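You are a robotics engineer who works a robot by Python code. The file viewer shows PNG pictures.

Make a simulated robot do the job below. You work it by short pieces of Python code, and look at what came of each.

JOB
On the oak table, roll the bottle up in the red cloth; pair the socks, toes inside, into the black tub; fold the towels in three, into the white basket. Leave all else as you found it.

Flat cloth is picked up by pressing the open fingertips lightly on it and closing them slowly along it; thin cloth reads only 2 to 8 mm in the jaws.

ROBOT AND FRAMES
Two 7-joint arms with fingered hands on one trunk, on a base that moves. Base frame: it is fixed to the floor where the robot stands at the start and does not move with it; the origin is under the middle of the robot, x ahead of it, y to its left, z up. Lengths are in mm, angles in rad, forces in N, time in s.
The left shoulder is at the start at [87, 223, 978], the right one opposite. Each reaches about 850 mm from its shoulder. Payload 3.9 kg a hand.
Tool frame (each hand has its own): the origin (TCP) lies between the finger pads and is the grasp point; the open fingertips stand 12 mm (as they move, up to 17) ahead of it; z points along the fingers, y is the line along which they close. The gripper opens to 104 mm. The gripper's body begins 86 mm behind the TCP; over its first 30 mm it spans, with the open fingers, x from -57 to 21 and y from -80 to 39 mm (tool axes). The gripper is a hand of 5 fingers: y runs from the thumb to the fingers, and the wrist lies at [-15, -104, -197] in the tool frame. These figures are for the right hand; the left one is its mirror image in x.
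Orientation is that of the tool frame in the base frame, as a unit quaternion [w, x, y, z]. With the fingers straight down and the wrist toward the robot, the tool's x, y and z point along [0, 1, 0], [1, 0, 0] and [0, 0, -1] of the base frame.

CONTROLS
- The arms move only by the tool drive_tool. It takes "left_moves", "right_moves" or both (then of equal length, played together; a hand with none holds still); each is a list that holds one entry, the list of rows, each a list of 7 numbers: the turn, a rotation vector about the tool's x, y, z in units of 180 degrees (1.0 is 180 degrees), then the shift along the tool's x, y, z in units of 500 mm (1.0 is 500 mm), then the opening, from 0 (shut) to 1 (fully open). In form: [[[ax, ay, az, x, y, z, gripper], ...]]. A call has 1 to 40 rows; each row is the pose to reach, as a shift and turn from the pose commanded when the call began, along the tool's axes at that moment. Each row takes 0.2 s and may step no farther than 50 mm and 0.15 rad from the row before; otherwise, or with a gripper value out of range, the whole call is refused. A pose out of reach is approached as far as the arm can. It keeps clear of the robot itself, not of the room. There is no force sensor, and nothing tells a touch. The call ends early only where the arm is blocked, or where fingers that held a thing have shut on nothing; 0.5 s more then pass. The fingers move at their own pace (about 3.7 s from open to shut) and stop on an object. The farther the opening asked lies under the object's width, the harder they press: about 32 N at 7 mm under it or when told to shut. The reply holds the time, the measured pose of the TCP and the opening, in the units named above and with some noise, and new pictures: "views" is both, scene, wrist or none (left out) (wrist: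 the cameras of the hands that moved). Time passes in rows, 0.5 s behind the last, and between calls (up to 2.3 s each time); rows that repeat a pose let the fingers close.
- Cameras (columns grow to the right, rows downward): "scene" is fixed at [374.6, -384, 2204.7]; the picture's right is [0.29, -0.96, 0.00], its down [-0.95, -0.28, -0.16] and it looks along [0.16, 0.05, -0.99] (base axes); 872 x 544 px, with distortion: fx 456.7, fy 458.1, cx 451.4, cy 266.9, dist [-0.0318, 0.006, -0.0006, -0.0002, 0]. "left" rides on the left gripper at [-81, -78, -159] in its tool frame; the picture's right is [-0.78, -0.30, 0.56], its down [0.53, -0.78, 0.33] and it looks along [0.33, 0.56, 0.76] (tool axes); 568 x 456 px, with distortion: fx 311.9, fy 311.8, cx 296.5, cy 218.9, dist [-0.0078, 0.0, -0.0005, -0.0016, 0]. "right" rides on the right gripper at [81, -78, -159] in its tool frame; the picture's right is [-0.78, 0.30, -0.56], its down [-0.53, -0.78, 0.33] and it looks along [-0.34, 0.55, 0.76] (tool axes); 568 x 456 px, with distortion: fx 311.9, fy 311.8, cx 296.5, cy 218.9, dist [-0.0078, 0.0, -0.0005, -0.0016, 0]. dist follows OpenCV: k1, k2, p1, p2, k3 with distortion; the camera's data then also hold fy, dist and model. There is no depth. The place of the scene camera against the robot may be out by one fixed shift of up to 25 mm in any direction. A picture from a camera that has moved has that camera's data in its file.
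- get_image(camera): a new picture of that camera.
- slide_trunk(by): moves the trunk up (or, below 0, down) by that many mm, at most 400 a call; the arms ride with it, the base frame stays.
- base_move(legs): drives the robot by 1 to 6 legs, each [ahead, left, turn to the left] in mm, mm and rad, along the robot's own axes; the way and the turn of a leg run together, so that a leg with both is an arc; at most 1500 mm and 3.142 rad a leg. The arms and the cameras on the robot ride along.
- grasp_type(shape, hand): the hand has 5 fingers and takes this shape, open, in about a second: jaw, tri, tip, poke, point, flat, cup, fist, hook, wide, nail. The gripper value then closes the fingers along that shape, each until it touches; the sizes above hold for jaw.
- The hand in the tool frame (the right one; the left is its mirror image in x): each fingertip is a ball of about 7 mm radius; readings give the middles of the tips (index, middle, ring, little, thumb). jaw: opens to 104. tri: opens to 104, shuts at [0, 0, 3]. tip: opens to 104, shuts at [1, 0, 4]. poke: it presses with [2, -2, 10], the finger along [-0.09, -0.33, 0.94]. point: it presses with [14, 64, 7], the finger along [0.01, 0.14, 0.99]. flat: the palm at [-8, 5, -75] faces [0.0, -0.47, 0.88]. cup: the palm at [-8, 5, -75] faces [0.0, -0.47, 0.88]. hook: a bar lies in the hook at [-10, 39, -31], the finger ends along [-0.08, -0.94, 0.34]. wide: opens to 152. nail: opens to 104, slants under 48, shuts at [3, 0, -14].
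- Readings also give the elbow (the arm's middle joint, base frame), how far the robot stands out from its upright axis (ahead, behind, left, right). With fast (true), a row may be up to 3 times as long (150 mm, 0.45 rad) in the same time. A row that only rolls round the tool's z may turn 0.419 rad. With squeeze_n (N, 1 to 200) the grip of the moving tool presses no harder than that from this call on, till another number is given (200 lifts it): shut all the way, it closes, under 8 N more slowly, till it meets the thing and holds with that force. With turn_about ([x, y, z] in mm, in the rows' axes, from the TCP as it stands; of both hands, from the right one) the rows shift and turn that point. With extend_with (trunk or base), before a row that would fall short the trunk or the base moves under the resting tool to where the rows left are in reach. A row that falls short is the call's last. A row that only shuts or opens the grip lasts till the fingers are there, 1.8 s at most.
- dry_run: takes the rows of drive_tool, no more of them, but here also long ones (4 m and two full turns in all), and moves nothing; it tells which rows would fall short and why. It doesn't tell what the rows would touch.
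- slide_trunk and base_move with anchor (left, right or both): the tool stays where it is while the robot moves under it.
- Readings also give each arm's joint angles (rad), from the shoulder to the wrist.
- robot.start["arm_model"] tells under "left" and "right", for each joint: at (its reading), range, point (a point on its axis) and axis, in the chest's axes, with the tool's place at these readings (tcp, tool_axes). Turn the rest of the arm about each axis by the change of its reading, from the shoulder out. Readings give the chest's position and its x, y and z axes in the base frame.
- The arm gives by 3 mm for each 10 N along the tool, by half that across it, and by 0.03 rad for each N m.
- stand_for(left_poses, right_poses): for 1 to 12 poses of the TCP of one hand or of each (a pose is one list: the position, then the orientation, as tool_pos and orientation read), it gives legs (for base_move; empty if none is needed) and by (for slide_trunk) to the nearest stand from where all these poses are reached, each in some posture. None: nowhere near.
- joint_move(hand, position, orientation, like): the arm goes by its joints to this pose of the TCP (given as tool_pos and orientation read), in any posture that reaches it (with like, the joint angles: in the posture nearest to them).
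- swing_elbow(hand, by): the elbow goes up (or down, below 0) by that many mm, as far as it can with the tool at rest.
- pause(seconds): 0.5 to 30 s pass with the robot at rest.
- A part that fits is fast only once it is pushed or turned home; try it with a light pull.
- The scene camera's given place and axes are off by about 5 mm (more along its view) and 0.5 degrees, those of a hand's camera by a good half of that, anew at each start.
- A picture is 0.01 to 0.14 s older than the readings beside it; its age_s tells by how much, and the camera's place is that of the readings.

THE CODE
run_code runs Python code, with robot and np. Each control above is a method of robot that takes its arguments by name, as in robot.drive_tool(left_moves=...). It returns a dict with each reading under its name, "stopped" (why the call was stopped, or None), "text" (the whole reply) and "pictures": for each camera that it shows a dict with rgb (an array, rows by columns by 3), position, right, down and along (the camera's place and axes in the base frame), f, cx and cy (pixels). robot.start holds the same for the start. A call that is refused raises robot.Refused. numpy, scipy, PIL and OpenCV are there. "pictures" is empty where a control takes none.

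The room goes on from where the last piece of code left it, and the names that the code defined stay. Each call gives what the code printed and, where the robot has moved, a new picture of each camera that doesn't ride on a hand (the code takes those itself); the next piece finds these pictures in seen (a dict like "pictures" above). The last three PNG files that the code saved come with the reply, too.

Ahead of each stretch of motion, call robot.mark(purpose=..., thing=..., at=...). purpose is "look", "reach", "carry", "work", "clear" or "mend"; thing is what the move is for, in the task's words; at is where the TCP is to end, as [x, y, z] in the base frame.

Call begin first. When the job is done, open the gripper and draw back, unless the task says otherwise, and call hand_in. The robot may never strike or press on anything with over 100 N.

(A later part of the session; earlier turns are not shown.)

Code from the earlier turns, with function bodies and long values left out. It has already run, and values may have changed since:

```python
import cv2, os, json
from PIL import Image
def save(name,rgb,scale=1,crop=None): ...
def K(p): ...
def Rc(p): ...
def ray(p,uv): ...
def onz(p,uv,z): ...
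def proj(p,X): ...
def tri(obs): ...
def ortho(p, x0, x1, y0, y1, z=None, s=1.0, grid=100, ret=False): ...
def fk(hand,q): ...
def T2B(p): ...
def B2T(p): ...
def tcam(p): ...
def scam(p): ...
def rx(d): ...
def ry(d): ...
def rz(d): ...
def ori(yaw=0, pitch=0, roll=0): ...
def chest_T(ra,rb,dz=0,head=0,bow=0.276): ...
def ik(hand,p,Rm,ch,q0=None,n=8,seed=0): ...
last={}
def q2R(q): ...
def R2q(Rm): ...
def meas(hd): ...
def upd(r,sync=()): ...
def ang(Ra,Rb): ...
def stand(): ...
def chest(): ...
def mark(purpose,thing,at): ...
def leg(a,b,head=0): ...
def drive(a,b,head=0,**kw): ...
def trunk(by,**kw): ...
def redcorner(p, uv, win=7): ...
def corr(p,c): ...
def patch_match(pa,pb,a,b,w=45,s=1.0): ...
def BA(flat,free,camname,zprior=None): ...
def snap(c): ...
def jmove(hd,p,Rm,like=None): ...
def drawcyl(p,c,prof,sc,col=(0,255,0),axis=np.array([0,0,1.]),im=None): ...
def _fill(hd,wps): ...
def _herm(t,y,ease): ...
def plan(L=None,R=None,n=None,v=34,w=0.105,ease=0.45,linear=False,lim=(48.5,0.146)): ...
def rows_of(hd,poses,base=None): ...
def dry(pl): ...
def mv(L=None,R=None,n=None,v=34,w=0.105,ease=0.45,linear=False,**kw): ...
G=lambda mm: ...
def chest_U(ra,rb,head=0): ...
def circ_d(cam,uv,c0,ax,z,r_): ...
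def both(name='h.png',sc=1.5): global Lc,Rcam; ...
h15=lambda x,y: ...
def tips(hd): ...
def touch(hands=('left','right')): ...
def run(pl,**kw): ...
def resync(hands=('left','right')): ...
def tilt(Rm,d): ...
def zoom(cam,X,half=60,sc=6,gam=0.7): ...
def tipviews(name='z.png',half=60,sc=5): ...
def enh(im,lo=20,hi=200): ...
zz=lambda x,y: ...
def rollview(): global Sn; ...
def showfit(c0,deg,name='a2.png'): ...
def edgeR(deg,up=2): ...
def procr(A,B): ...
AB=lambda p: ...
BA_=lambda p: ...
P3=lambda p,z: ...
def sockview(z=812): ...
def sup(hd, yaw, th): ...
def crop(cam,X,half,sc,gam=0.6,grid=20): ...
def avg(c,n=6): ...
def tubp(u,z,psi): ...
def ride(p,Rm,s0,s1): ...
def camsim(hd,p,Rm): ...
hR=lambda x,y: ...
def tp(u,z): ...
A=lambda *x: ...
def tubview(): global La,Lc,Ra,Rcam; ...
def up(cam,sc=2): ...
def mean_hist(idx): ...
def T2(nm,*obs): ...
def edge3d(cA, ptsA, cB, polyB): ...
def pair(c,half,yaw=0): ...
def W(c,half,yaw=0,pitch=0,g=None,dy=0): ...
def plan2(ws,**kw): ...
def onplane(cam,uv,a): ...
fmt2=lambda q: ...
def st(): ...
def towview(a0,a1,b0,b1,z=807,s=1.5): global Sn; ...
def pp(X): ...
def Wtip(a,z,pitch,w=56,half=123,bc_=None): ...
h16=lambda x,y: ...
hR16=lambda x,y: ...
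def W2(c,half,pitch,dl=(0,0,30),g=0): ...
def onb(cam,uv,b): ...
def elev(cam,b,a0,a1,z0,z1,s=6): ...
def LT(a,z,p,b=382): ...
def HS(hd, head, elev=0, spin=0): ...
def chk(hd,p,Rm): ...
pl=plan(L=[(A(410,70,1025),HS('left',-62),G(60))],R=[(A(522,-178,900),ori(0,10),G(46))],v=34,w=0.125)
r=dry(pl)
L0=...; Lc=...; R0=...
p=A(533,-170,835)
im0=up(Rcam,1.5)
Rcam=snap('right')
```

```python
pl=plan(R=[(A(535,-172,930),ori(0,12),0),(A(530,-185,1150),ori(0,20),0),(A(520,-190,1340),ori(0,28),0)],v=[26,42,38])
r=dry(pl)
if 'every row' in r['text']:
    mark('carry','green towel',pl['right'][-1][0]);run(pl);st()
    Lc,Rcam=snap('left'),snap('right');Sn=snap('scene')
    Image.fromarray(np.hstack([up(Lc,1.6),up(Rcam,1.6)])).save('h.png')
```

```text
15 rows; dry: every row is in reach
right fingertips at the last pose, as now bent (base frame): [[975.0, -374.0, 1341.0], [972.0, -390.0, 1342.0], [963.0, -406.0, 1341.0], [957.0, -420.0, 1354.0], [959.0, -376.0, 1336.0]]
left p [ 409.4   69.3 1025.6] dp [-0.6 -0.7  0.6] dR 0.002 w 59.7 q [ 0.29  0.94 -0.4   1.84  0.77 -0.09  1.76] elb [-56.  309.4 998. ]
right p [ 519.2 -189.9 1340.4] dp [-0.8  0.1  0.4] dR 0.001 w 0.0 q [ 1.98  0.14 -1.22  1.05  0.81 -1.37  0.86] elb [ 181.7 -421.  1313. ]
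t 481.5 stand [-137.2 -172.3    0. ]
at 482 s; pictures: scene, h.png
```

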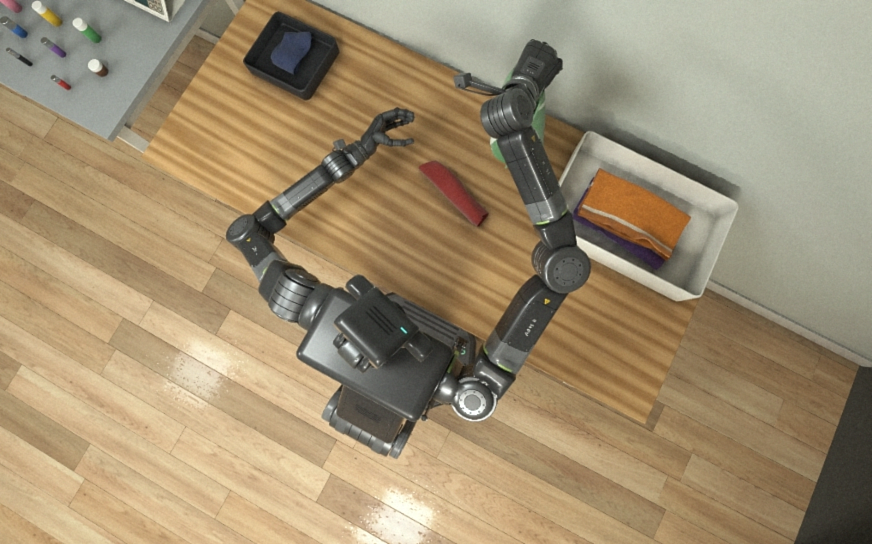

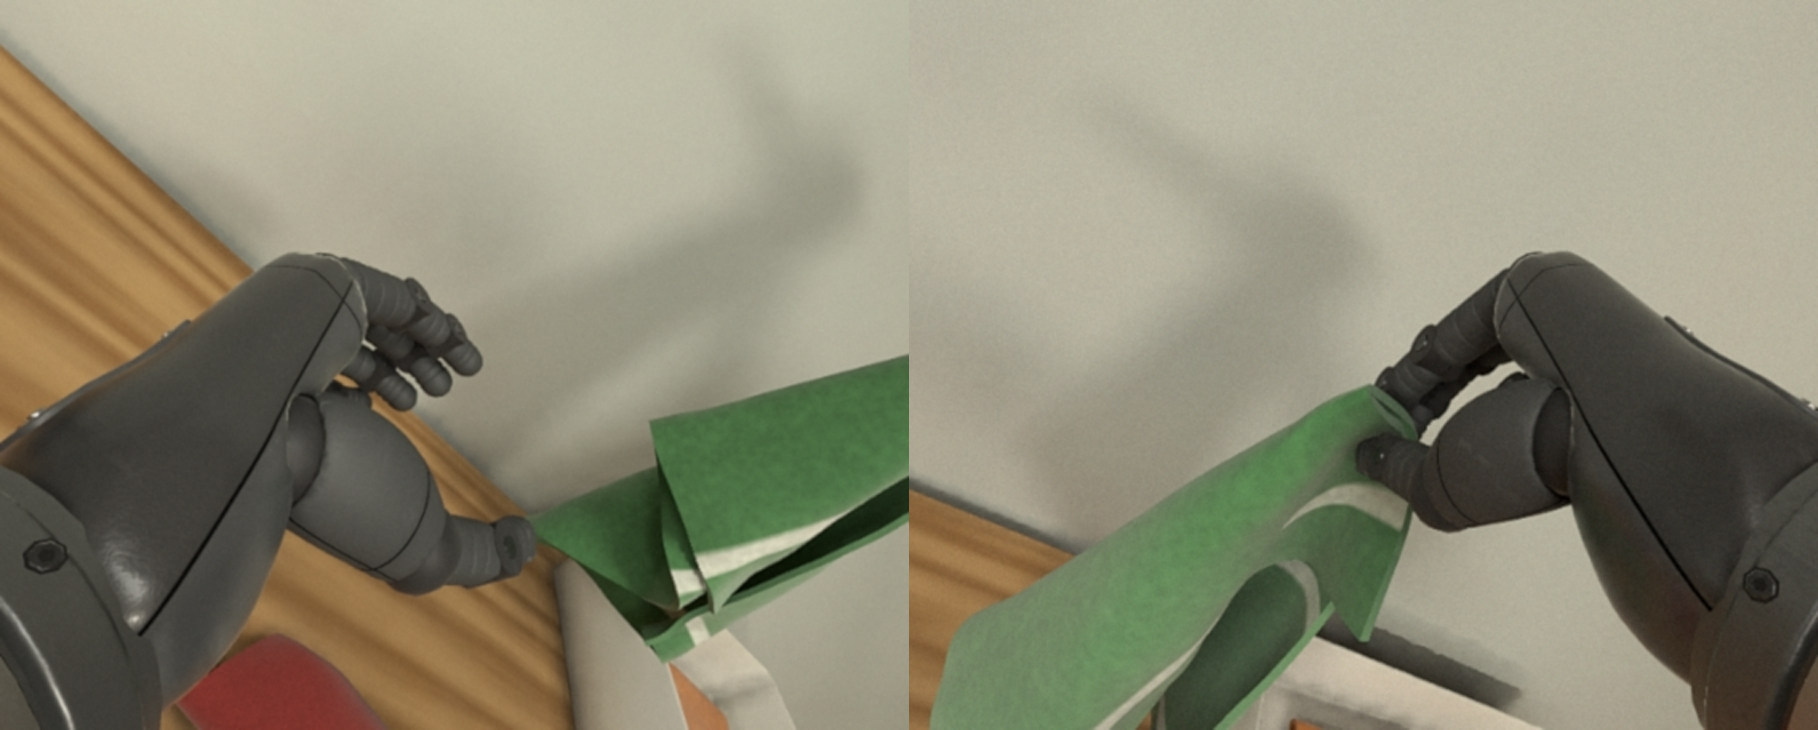

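```python
def upright(cam,X,half=260,s=1.6,gam=0.7,grid=50):
    # projection on the vertical plane through X facing the camera
    X=np.array(X,float);d=X-cam['position'];d[2]=0;d/=np.linalg.norm(d);rt=A(d[1],-d[0],0)
    uu=np.arange(-half*0.6,half*0.6,1/s);zz=np.arange(half,-half,-1/s);U,Z=np.meshgrid(uu,zz)
    P=X+U[...,None]*rt+Z[...,None]*A(0,0,1);uv=proj(cam,P.reshape(-1,3))
    bad=((P.reshape(-1,3)-cam['position'])@cam['along'])<30;uv[bad]=-10
    mu,mv_=uv[:,0].reshape(U.shape).astype(np.float32),uv[:,1].reshape(U.shape).astype(np.float32)
    im=cv2.remap(cam['rgb'],mu,mv_,cv2.INTER_CUBIC);im=(255*(im/255.)**gam).astype(np.uint8)
    for z in range(int(np.ceil((X[2]-half)/grid)*grid),int(X[2]+half),grid):
        y=int((X[2]+half-z)*s);cv2.line(im,(0,y),(14,y),(255,0,0),1);cv2.putText(im,str(z),(16,y+4),0,0.45,(255,0,0),1,cv2.LINE_AA)
    return im,(lambda x,y:(float(mu[int(y),int(x)]),float(mv_[int(y),int(x)])))
Lp=Lc;Lc,Rcam=avg('left'),avg('right');Sn=avg('scene');print(np.abs(Lp['rgb'].astype(int)-Lc['rgb']).mean())
Image.fromarray(np.hstack([up(Lc,1.6),up(Rcam,1.6)])).save('h.png')
i1,g1=upright(Lc,(520,-190,1060),half=290,s=2);i2,g2=upright(Rcam,(520,-190,1060),half=290,s=2)
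i3,_=crop(Sn,A(520,-190,1000),58,10,gam=0.7,grid=10)
Image.fromarray(np.hstack([i1,i3])).save('c.png');print(Lc['position'],Rcam['position'])
```

```text
8.49336056543942
[ 264.2  172.4 1105.8] [ 372.5 -107.5 1444.2]
at 487 s; pictures: h.png, c.png
```

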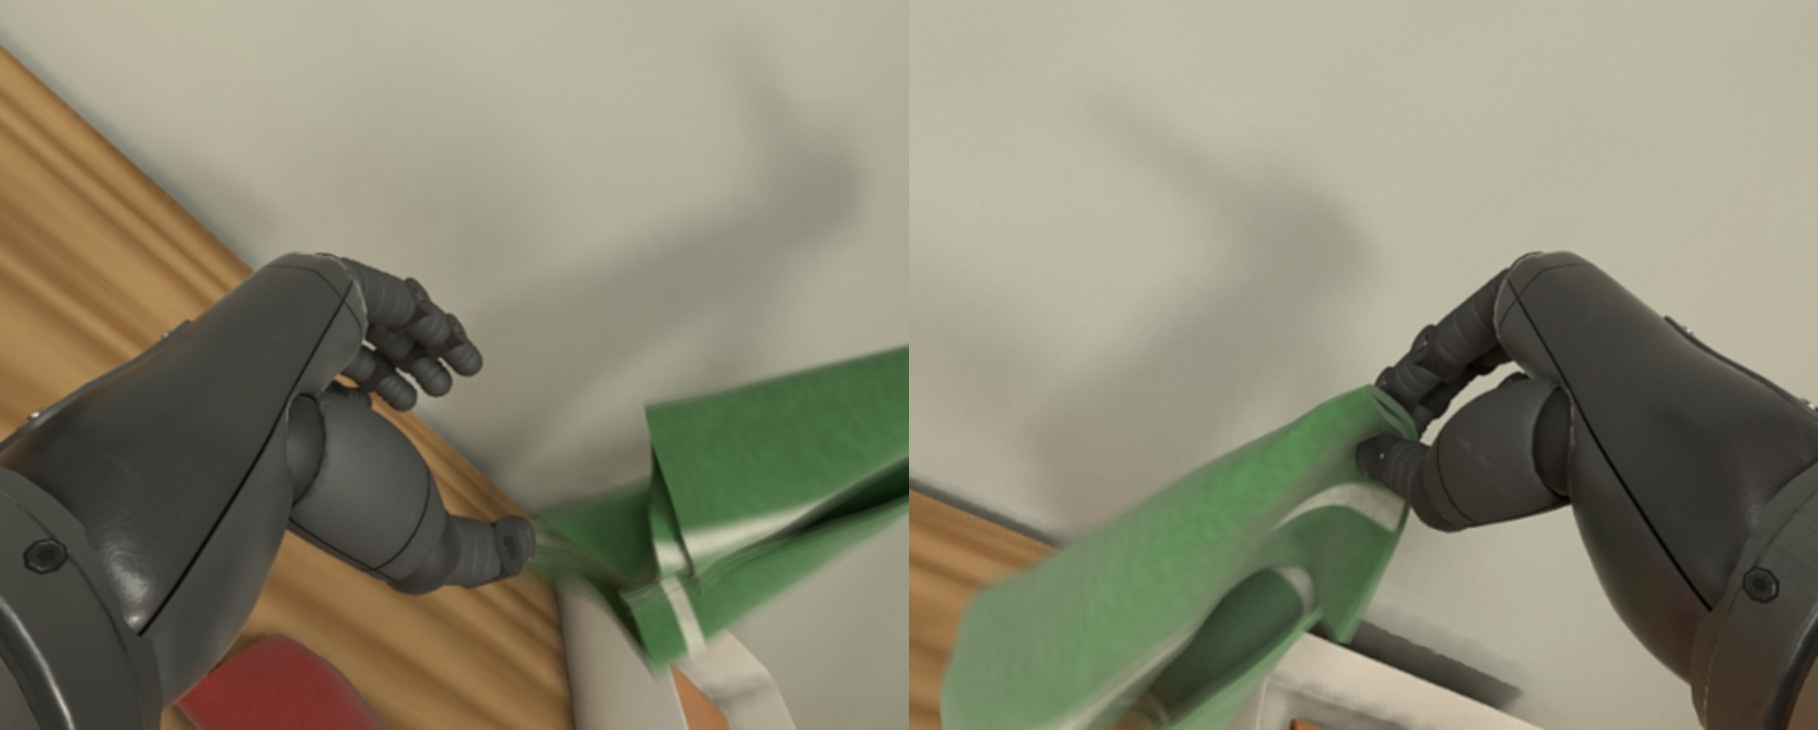

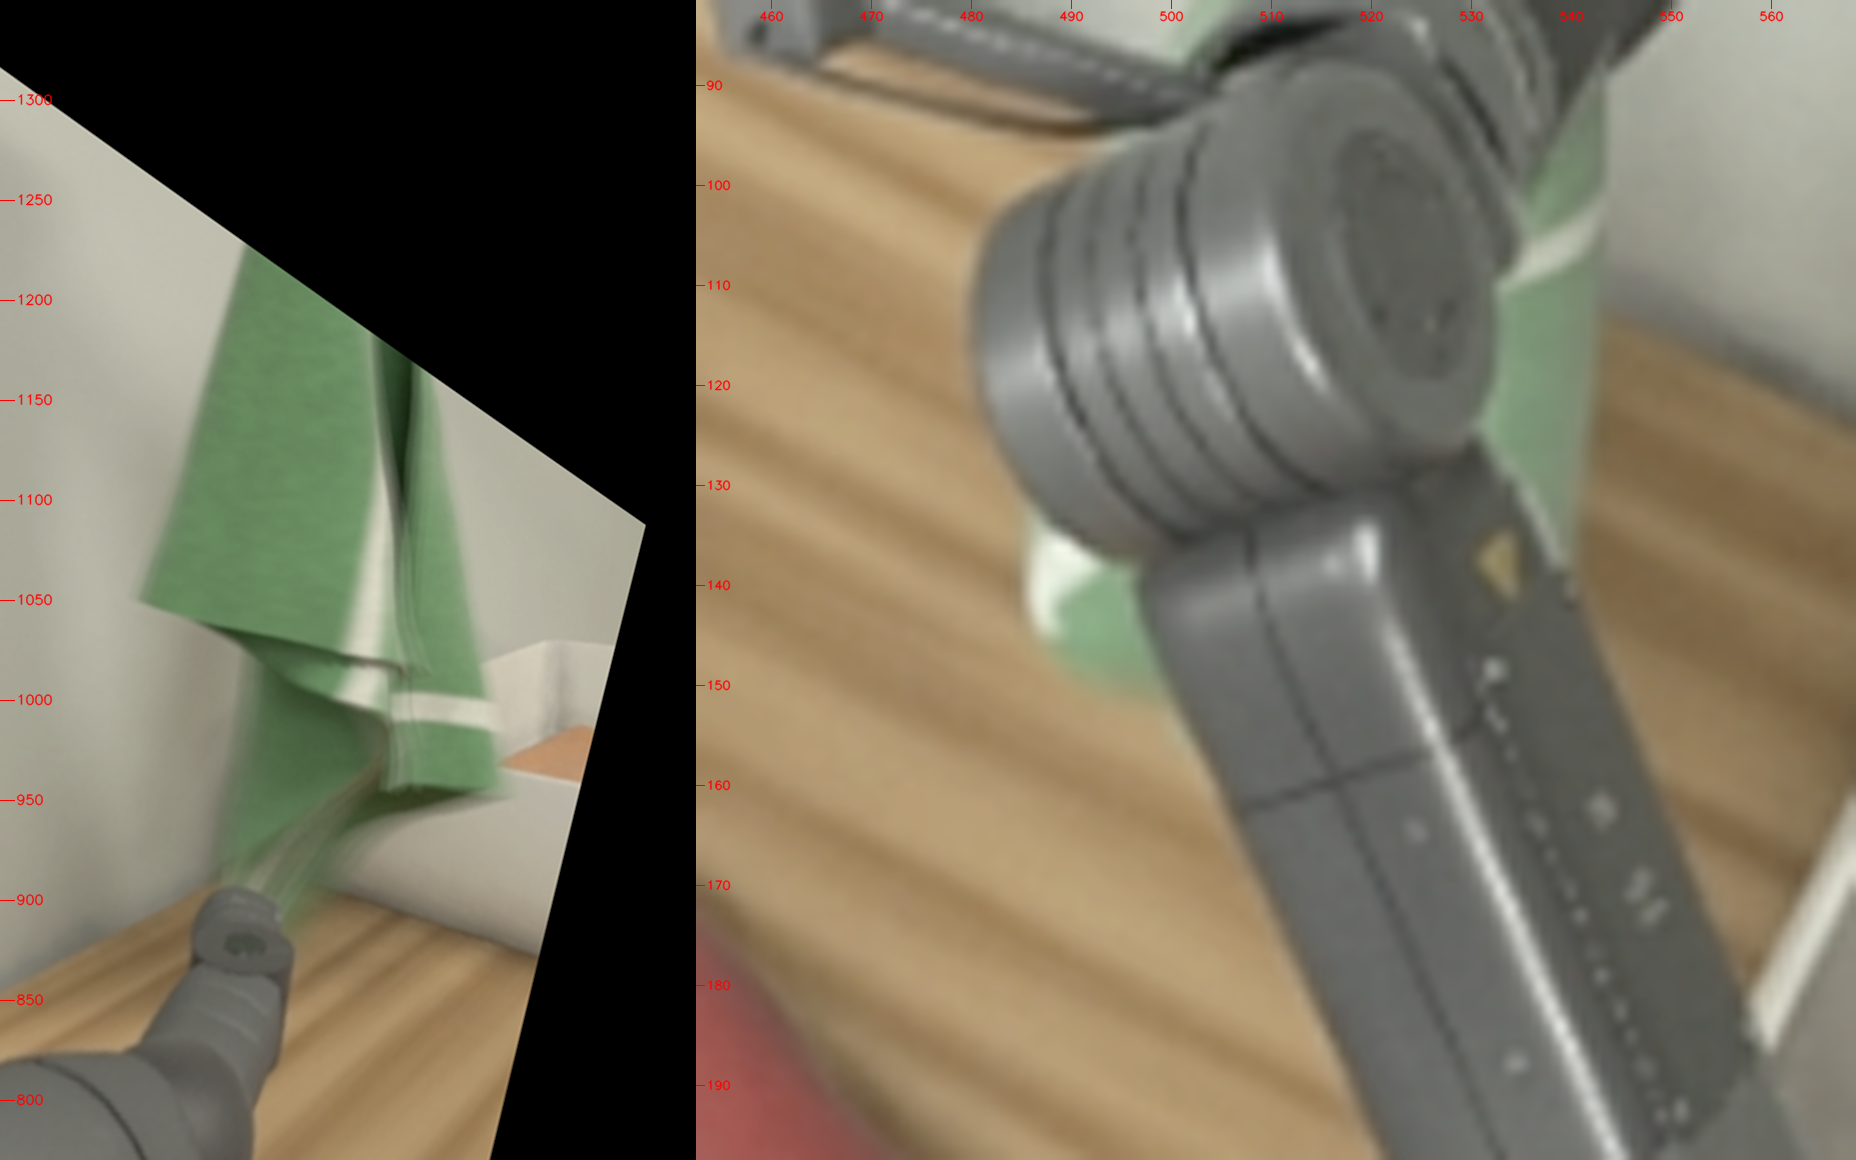

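```python
Ls=[snap('left') for i in range(3)];Rcam=snap('right');Lc=snap('left');Sn=snap('scene')
print([round(np.abs(cv2.GaussianBlur(x['rgb'],(5,5),0).astype(int)-cv2.GaussianBlur(Lc['rgb'],(5,5),0))[230:,330:].mean(),2) for x in Ls])
Image.fromarray(np.hstack([up(Lc,1.6),up(Rcam,1.6)])).save('h.png')
i1,g1=upright(Lc,(520,-190,1030),half=170,s=4.5);i0,_=upright(Ls[0],(520,-190,1030),half=170,s=4.5)
Image.fromarray(np.hstack([i0,i1])).save('c.png')
```

```text
[np.float64(5.75), np.float64(4.0), np.float64(1.24)]
at 489 s; pictures: h.png, c.png
```

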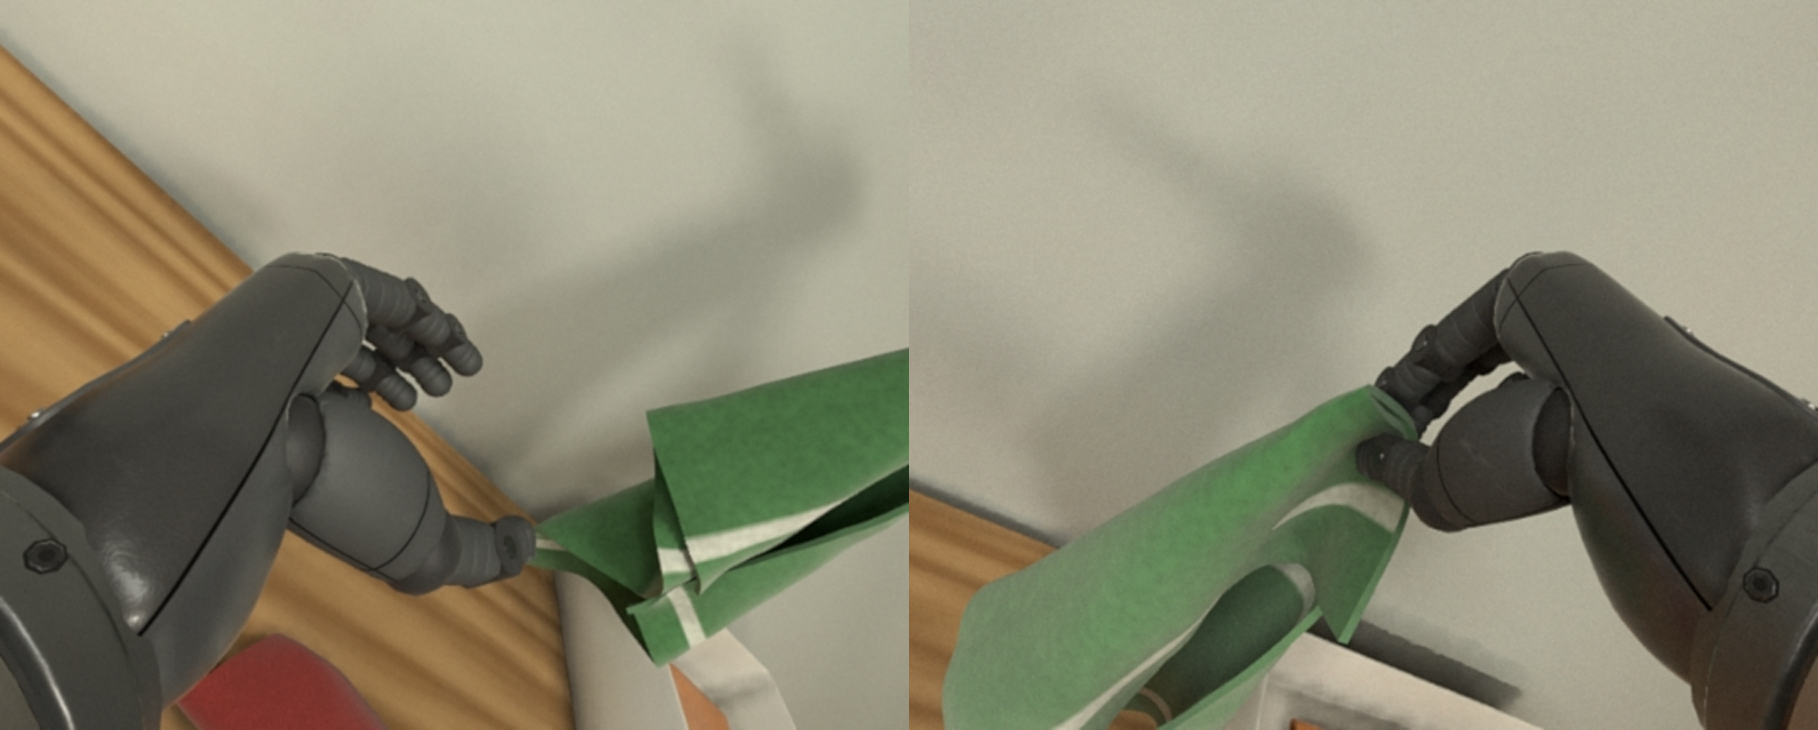

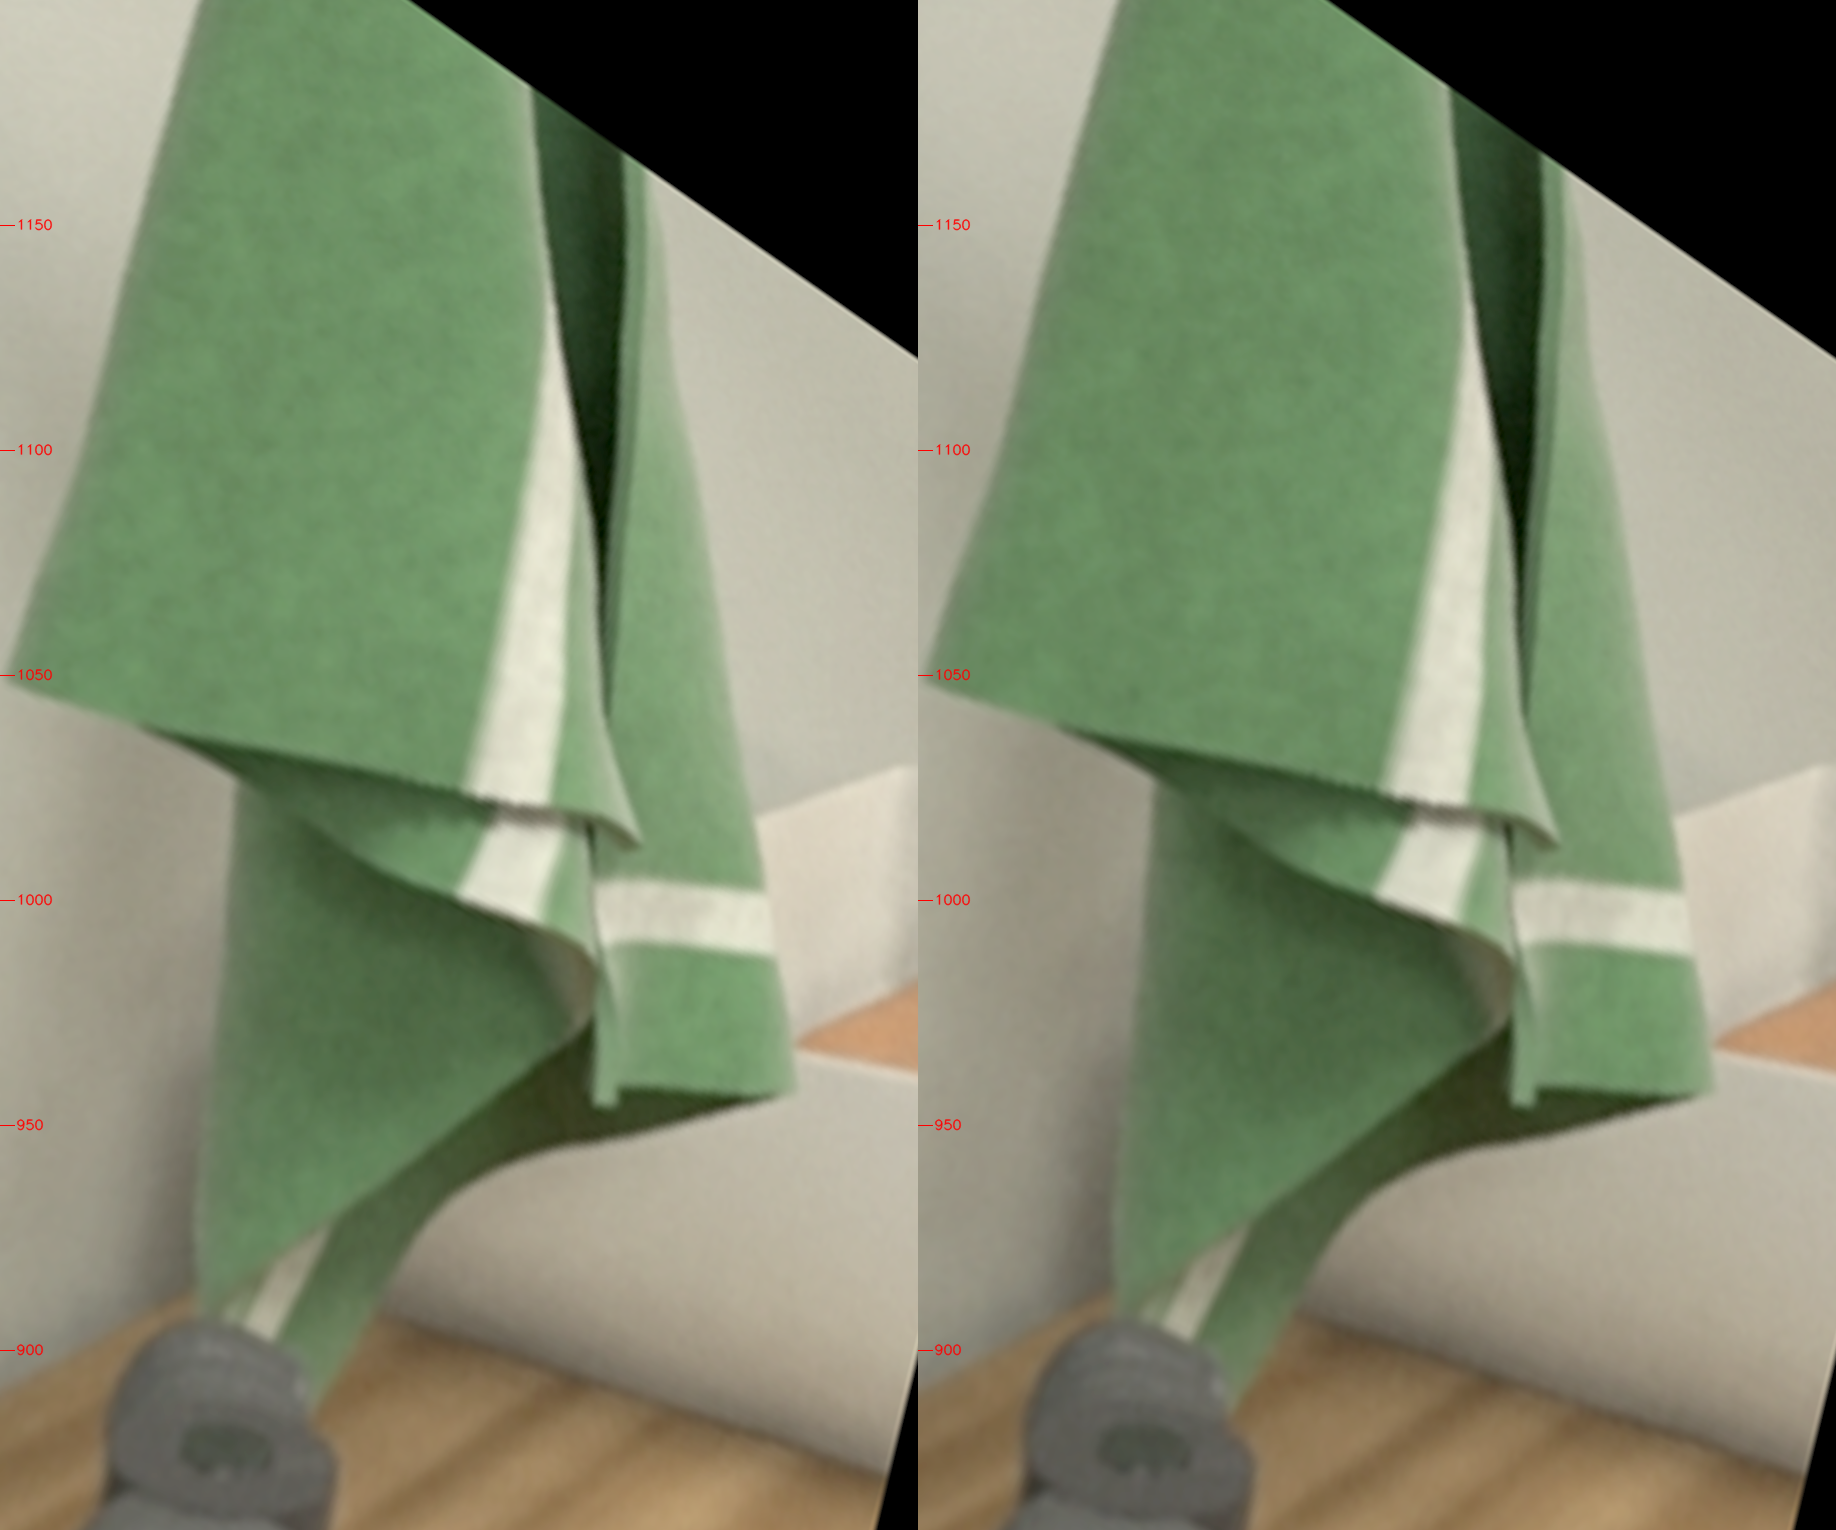

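```python
Lc=snap('left');Sn=snap('scene');Rcam=snap('right')
i1,g1=upright(Lc,(520,-190,1030),half=170,s=4.5)
i3,f3=crop(Sn,A(480,-160,1020),25,16,gam=0.7,grid=5)
pts={'corner':(640,845),'stripeL':(468,793),'stripeR':(552,806),'fold':(8,685),'mid':(240,745),'edge1100':(575,450),'edge1170':(532,100),'c4':(605,1105)}
u,v=proj(Sn,A(480,-160,1020))[0];u0=int(u)-25;v0=int(v)-25
cols=[(255,0,0),(0,0,255),(0,255,255),(255,255,0),(255,0,255),(255,128,0),(128,0,255),(0,0,0)]
for (k,xy),col in zip(pts.items(),cols):
    uv=g1(*xy);o,d=ray(Lc,uv);d=d/np.linalg.norm(d);print(k,np.round(uv,1),col,[np.round(o+d*t) for t in (350,400,450)])
    cv2.circle(i1,xy,5,col,1)
    for t in range(300,520,10):
        q=proj(Sn,o+d*t)[0];cv2.circle(i3,(int((q[0]-u0+.5)*16),int((q[1]-v0+.5)*16)),4 if t%50==0 else 1,col,-1)
Image.fromarray(i3).save('d.png');Image.fromarray(i1).save('c.png')
```

```text
corner [436.1 371.4] (255, 0, 0) [array([ 436., -124., 1034.]), array([ 460., -166., 1024.]), array([ 485., -209., 1013.])]
stripeL [427.6 336.9] (0, 0, 255) [array([ 461., -110., 1042.]), array([ 490., -150., 1033.]), array([ 518., -190., 1024.])]
stripeR [433.7 352.6] (0, 255, 255) [array([ 449., -117., 1040.]), array([ 476., -159., 1031.]), array([ 502., -200., 1021.])]
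fold [402.9 257.3] (255, 255, 0) [array([ 522.,  -60., 1061.]), array([ 559.,  -93., 1055.]), array([ 596., -127., 1049.])]
mid [414. 296.] (255, 0, 255) [array([ 493.,  -87., 1051.]), array([ 526., -124., 1043.]), array([ 558., -161., 1035.])]
edge1100 [499.6 330. ] (255, 128, 0) [array([ 449., -125., 1101.]), array([ 475., -167., 1101.]), array([ 502., -210., 1100.])]
edge1170 [564.7 291.3] (128, 0, 255) [array([ 453., -117., 1162.]), array([ 480., -158., 1170.]), array([ 507., -200., 1178.])]
c4 [391.4 381.9] (0, 0, 0) [array([ 435., -111.,  993.]), array([ 459., -152.,  977.]), array([ 484., -193.,  961.])]
at 489 s; pictures: d.png, c.png
```

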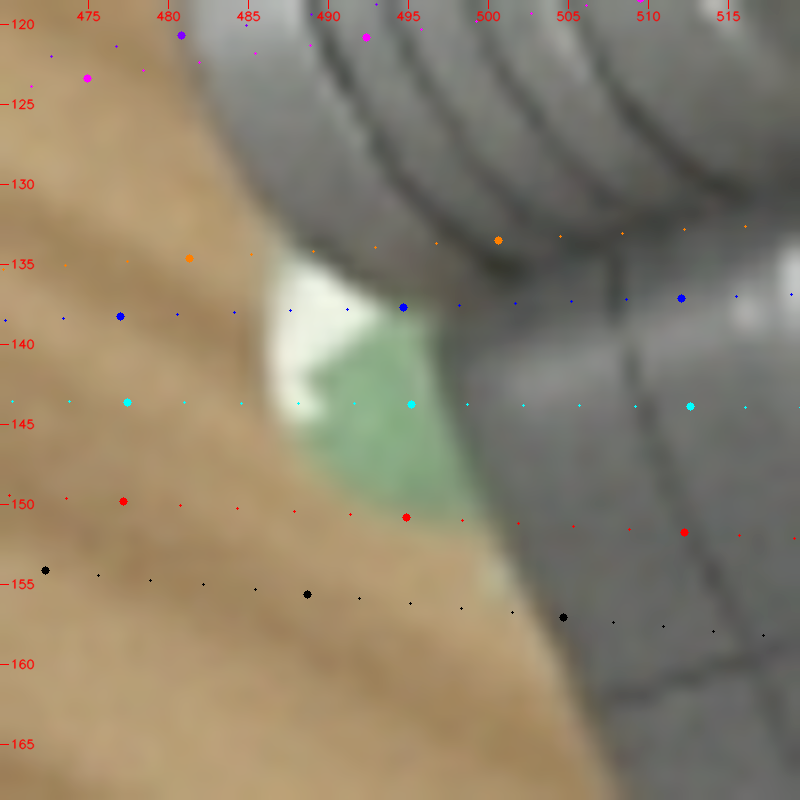

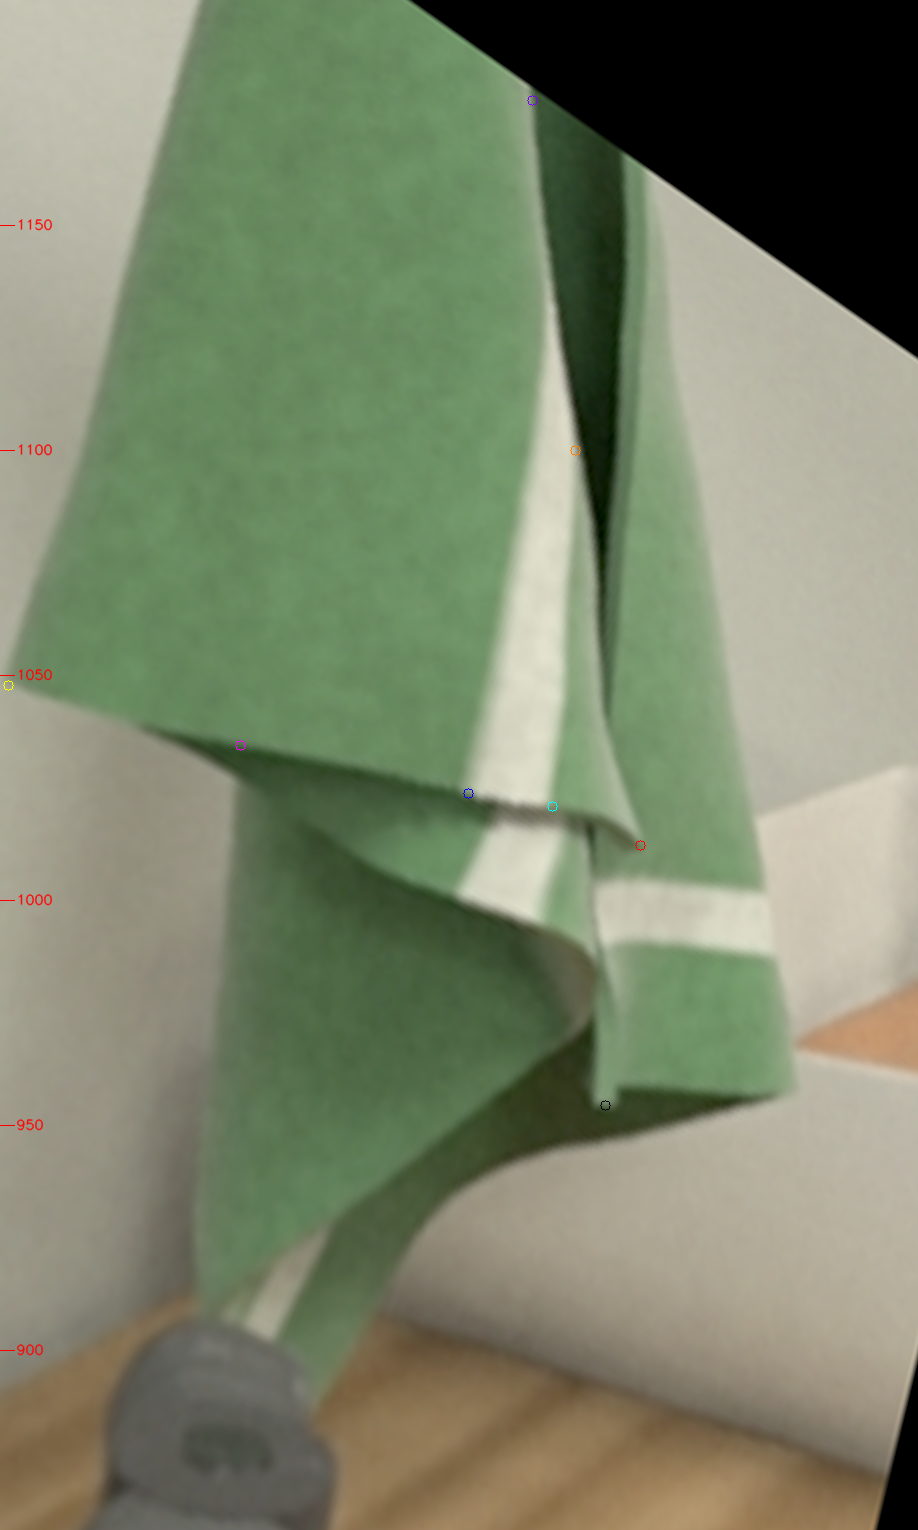

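```python
print([ (j['range']) for j in robot.start['arm_model']['left']['joints']] if 'joints' in robot.start['arm_model']['left'] else robot.start['arm_model']['left'])
print([l for l in last['text'].split('\n') if 'trunk' in l] if 'text' in last else [ (k,last[k]) for k in last if 'trunk' in k])
for p in [(450,-170,1480),(400,-200,1480),(400,-250,1500)]:
    for yaw,pitch in [(-30,30),(-45,30),(-60,30),(-45,50),(-70,50)]:
        print(p,yaw,pitch,chk('right',p,ori(yaw,pitch))[:120])
```

```text
{'at': [2.29685, 0.61907, -1.33308, 1.55055, 1.40831, -1.6893, 0.90303], 'range': [[-1.15192, 2.96706], [-0.40143, 2.56563], [-2.56563, 2.56563], [0.03491, 2.51327], [-2.86234, 2.86234], [-2.00713, 2.00713], [-3.00197, 3.00197]], 'point': [[37.7, 154.2, 0.1], [37.7, 223.7, 0.0], [97.5, 280.8, 53.3], [242.2, 398.1, 188.5], [281.0, 334.6, 253.5], [337.8, 174.4, 369.2], [381.7, 174.3, 336.0]], 'axis': [[-0.0002, -1.0, 0.0007], [-0.6655, 0.0006, 0.7464], [-0.608, -0.5805, -0.5416], [0.7487, -0.1923, -0.6344], [-0.2763, 0.7793, -0.5624], [-0.4735, -0.6197, -0.626], [-0.7978, 0.0005, 0.603]], 'slides': [False, False, False, False, False, False, False], 'tcp': [492.4, 159.2, 208.2], 'tool_axes': [[0.0001, 1.0, -0.0008], [0.9617, 0.0002, 0.2743], [0.2743, -0.0008, -0.9617]]}
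['trunk travel left (down, up): [-303.0, 89.0]']
(450, -170, 1480) -30 30 right hand would fall short: row 1 (row 1: the arm would meet the robot's body; short by 31.0 mm and 0.105 rad; the last
(450, -170, 1480) -45 30 right hand would fall short: row 1 (row 1: the arm is stretched; short by 60.0 mm and 0.297 rad; no clear posture reache
(450, -170, 1480) -60 30 right hand would fall short: row 1 (row 1: the arm is stretched; short by 80.0 mm and 0.541 rad; no clear posture reache
(450, -170, 1480) -45 50 right hand would fall short: row 1 (row 1: the arm would meet the robot's body; short by 31.0 mm and 0.157 rad; no clear
(450, -170, 1480) -70 50 right hand would fall short: row 1 (row 1: the arm would meet the robot's body; short by 78.0 mm and 0.628 rad; no clear
(400, -200, 1480) -30 30 every row is in reach
(400, -200, 1480) -45 30 right hand would fall short: row 1 (row 1: the arm would meet the robot's body; short by 28.0 mm and 0.122 rad; the last
(400, -200, 1480) -60 30 right hand would fall short: row 1 (row 1: the arm would meet the robot's body; short by 66.0 mm and 0.367 rad; no clear
(400, -200, 1480) -45 50 every row is in reach
(400, -200, 1480) -70 50 right hand would fall short: row 1 (row 1: the arm would meet the robot's body; short by 66.0 mm and 0.454 rad; no clear
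(400, -250, 1500) -30 30 every row is in reach
(400, -250, 1500) -45 30 right hand would fall short: row 1 (row 1: the arm would meet the robot's body; short by 6.0 mm and 0.017 rad; the last 
(400, -250, 1500) -60 30 right hand would fall short: row 1 (row 1: the arm would meet the robot's body; short by 58.0 mm and 0.297 rad; no clear
(400, -250, 1500) -45 50 every row is in reach
(400, -250, 1500) -70 50 right hand would fall short: row 1 (row 1: the arm would meet the robot's body; short by 53.0 mm and 0.314 rad; no clear
at 489 s; pictures: scene
```

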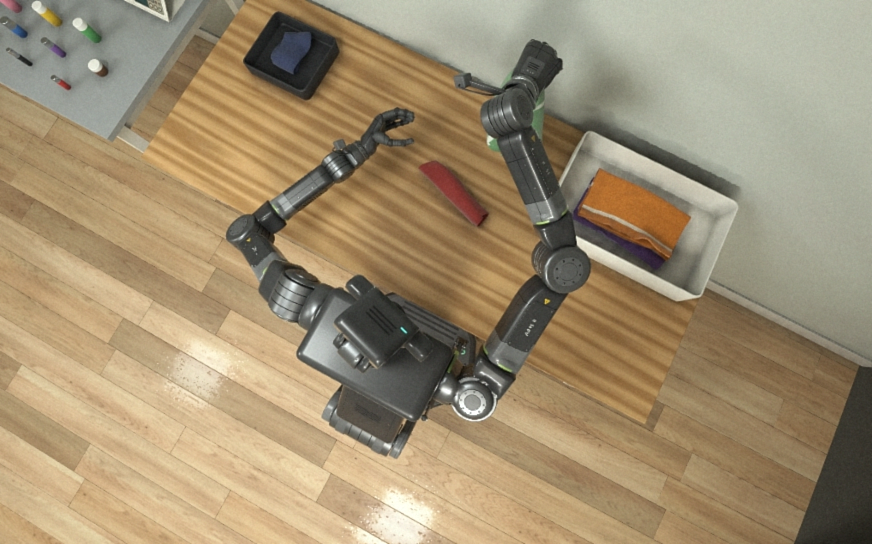

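```python
ch=chest();q0=np.array(last['left_joint angles'])
for P in [(430,-150,1010),(430,-50,1010)]:
  for e in (15,35,55):
    out=[]
    for h in (-20,0,20,40,60):
        t=chk('left',P,HS('left',h,e));r=ik('left',A(*P),HS('left',h,e),ch,q0=q0)
        wr=A(*P)+HS('left',h,e)@A(15,-104,-197)
        out.append('%d:%s mg%.2f elbz%d wr%s'%(h,'ok' if 'every' in t else 'NO',r['mg'],r['elbow'][2],np.round(wr).astype(int)))
    print(P,e,' | '.join(out))
for p in [(430,-150,1480),(430,-80,1480),(430,-30,1480)]:
    print(p,[(yaw,'ok' if 'every' in chk('right',p,ori(yaw,35)) else 'NO') for yaw in (0,-10,-20,-30)])
```

```text
(430, -150, 1010) 15 -20:NO mg0.36 elbz886 wr[ 219 -184  945] | 0:NO mg0.19 elbz915 wr[ 244 -254  945] | 20:NO mg0.01 elbz995 wr[ 290 -311  945] | 40:NO mg0.00 elbz1020 wr[ 354 -349  945] | 60:NO mg0.00 elbz1001 wr[ 427 -363  945]
(430, -150, 1010) 35 -20:NO mg0.34 elbz901 wr[ 251 -195  885] | 0:NO mg0.14 elbz935 wr[ 277 -254  885] | 20:NO mg0.00 elbz1012 wr[ 322 -300  885] | 40:NO mg0.03 elbz973 wr[ 380 -328  885] | 60:NO mg0.00 elbz973 wr[ 444 -334  885]
(430, -150, 1010) 55 -20:ok mg0.17 elbz941 wr[ 300 -213  840] | 0:NO mg0.02 elbz976 wr[ 329 -254  840] | 20:NO mg0.06 elbz956 wr[ 371 -282  840] | 40:NO mg0.02 elbz960 wr[ 420 -294  840] | 60:NO mg0.00 elbz1005 wr[ 470 -289  840]
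(430, -50, 1010) 15 -20:ok mg0.54 elbz876 wr[219 -84 945] | 0:NO mg0.36 elbz886 wr[ 244 -154  945] | 20:NO mg0.18 elbz919 wr[ 290 -211  945] | 40:NO mg0.00 elbz993 wr[ 354 -249  945] | 60:NO mg0.00 elbz1006 wr[ 427 -263  945]
(430, -50, 1010) 35 -20:ok mg0.46 elbz879 wr[251 -95 885] | 0:NO mg0.34 elbz897 wr[ 277 -154  885] | 20:NO mg0.14 elbz938 wr[ 322 -200  885] | 40:NO mg0.00 elbz988 wr[ 380 -228  885] | 60:NO mg0.00 elbz977 wr[ 444 -234  885]
(430, -50, 1010) 55 -20:ok mg0.38 elbz903 wr[ 300 -113  840] | 0:ok mg0.21 elbz935 wr[ 329 -154  840] | 20:NO mg0.00 elbz1023 wr[ 371 -182  840] | 40:NO mg0.00 elbz973 wr[ 420 -194  840] | 60:NO mg0.00 elbz973 wr[ 470 -189  840]
(430, -150, 1480) [(0, 'ok'), (-10, 'ok'), (-20, 'ok'), (-30, 'NO')]
(430, -80, 1480) [(0, 'ok'), (-10, 'NO'), (-20, 'NO'), (-30, 'NO')]
(430, -30, 1480) [(0, 'NO'), (-10, 'NO'), (-20, 'NO'), (-30, 'NO')]
at 489 s; pictures: scene
```

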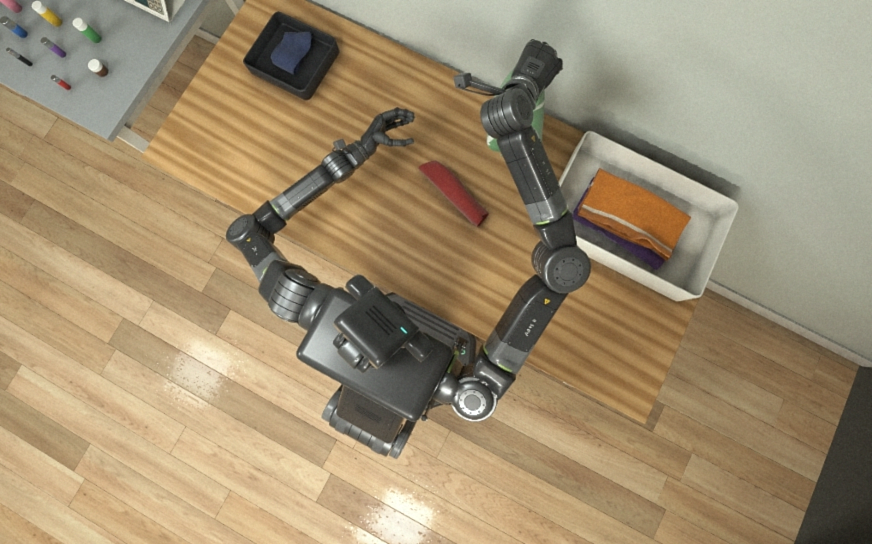

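```python
Rcam=snap('right')
im=cv2.resize(Rcam['rgb'][220:456,100:380],None,fx=5,fy=5,interpolation=cv2.INTER_CUBIC);im=(255*(im/255.)**0.65).astype(np.uint8)
for u in range(100,380,20): cv2.putText(im,str(u),((u-100)*5-10,14),0,0.4,(255,0,0),1);cv2.line(im,((u-100)*5+2,16),((u-100)*5+2,26),(255,0,0),1)
for v in range(240,456,20): cv2.putText(im,str(v),(0,(v-220)*5+6),0,0.4,(255,0,0),1)
Image.fromarray(im).save('c.png')
for nm,uv in dict(tip=(270,401),stripe_edge=(308,325),stripe_in=(232,328),archtop=(236,353),short_mid=(255,381)).items():
    print(nm,[np.round(onz(Rcam,uv,z)) for z in (1300,1275,1250,1225,1200)])
```

```text
tip [array([ 464., -205., 1300.]), array([ 479., -222., 1275.]), array([ 495., -239., 1250.]), array([ 511., -256., 1225.]), array([ 527., -273., 1200.])]
stripe_edge [array([ 530., -235., 1300.]), array([ 557., -257., 1275.]), array([ 584., -279., 1250.]), array([ 611., -301., 1225.]), array([ 639., -323., 1200.])]
stripe_in [array([ 496., -174., 1300.]), array([ 518., -186., 1275.]), array([ 539., -197., 1250.]), array([ 561., -209., 1225.]), array([ 582., -220., 1200.])]
archtop [array([ 482., -180., 1300.]), array([ 501., -192., 1275.]), array([ 520., -205., 1250.]), array([ 539., -217., 1225.]), array([ 558., -230., 1200.])]
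short_mid [array([ 471., -194., 1300.]), array([ 488., -209., 1275.]), array([ 505., -224., 1250.]), array([ 522., -240., 1225.]), array([ 539., -255., 1200.])]
at 489 s; pictures: c.png
```

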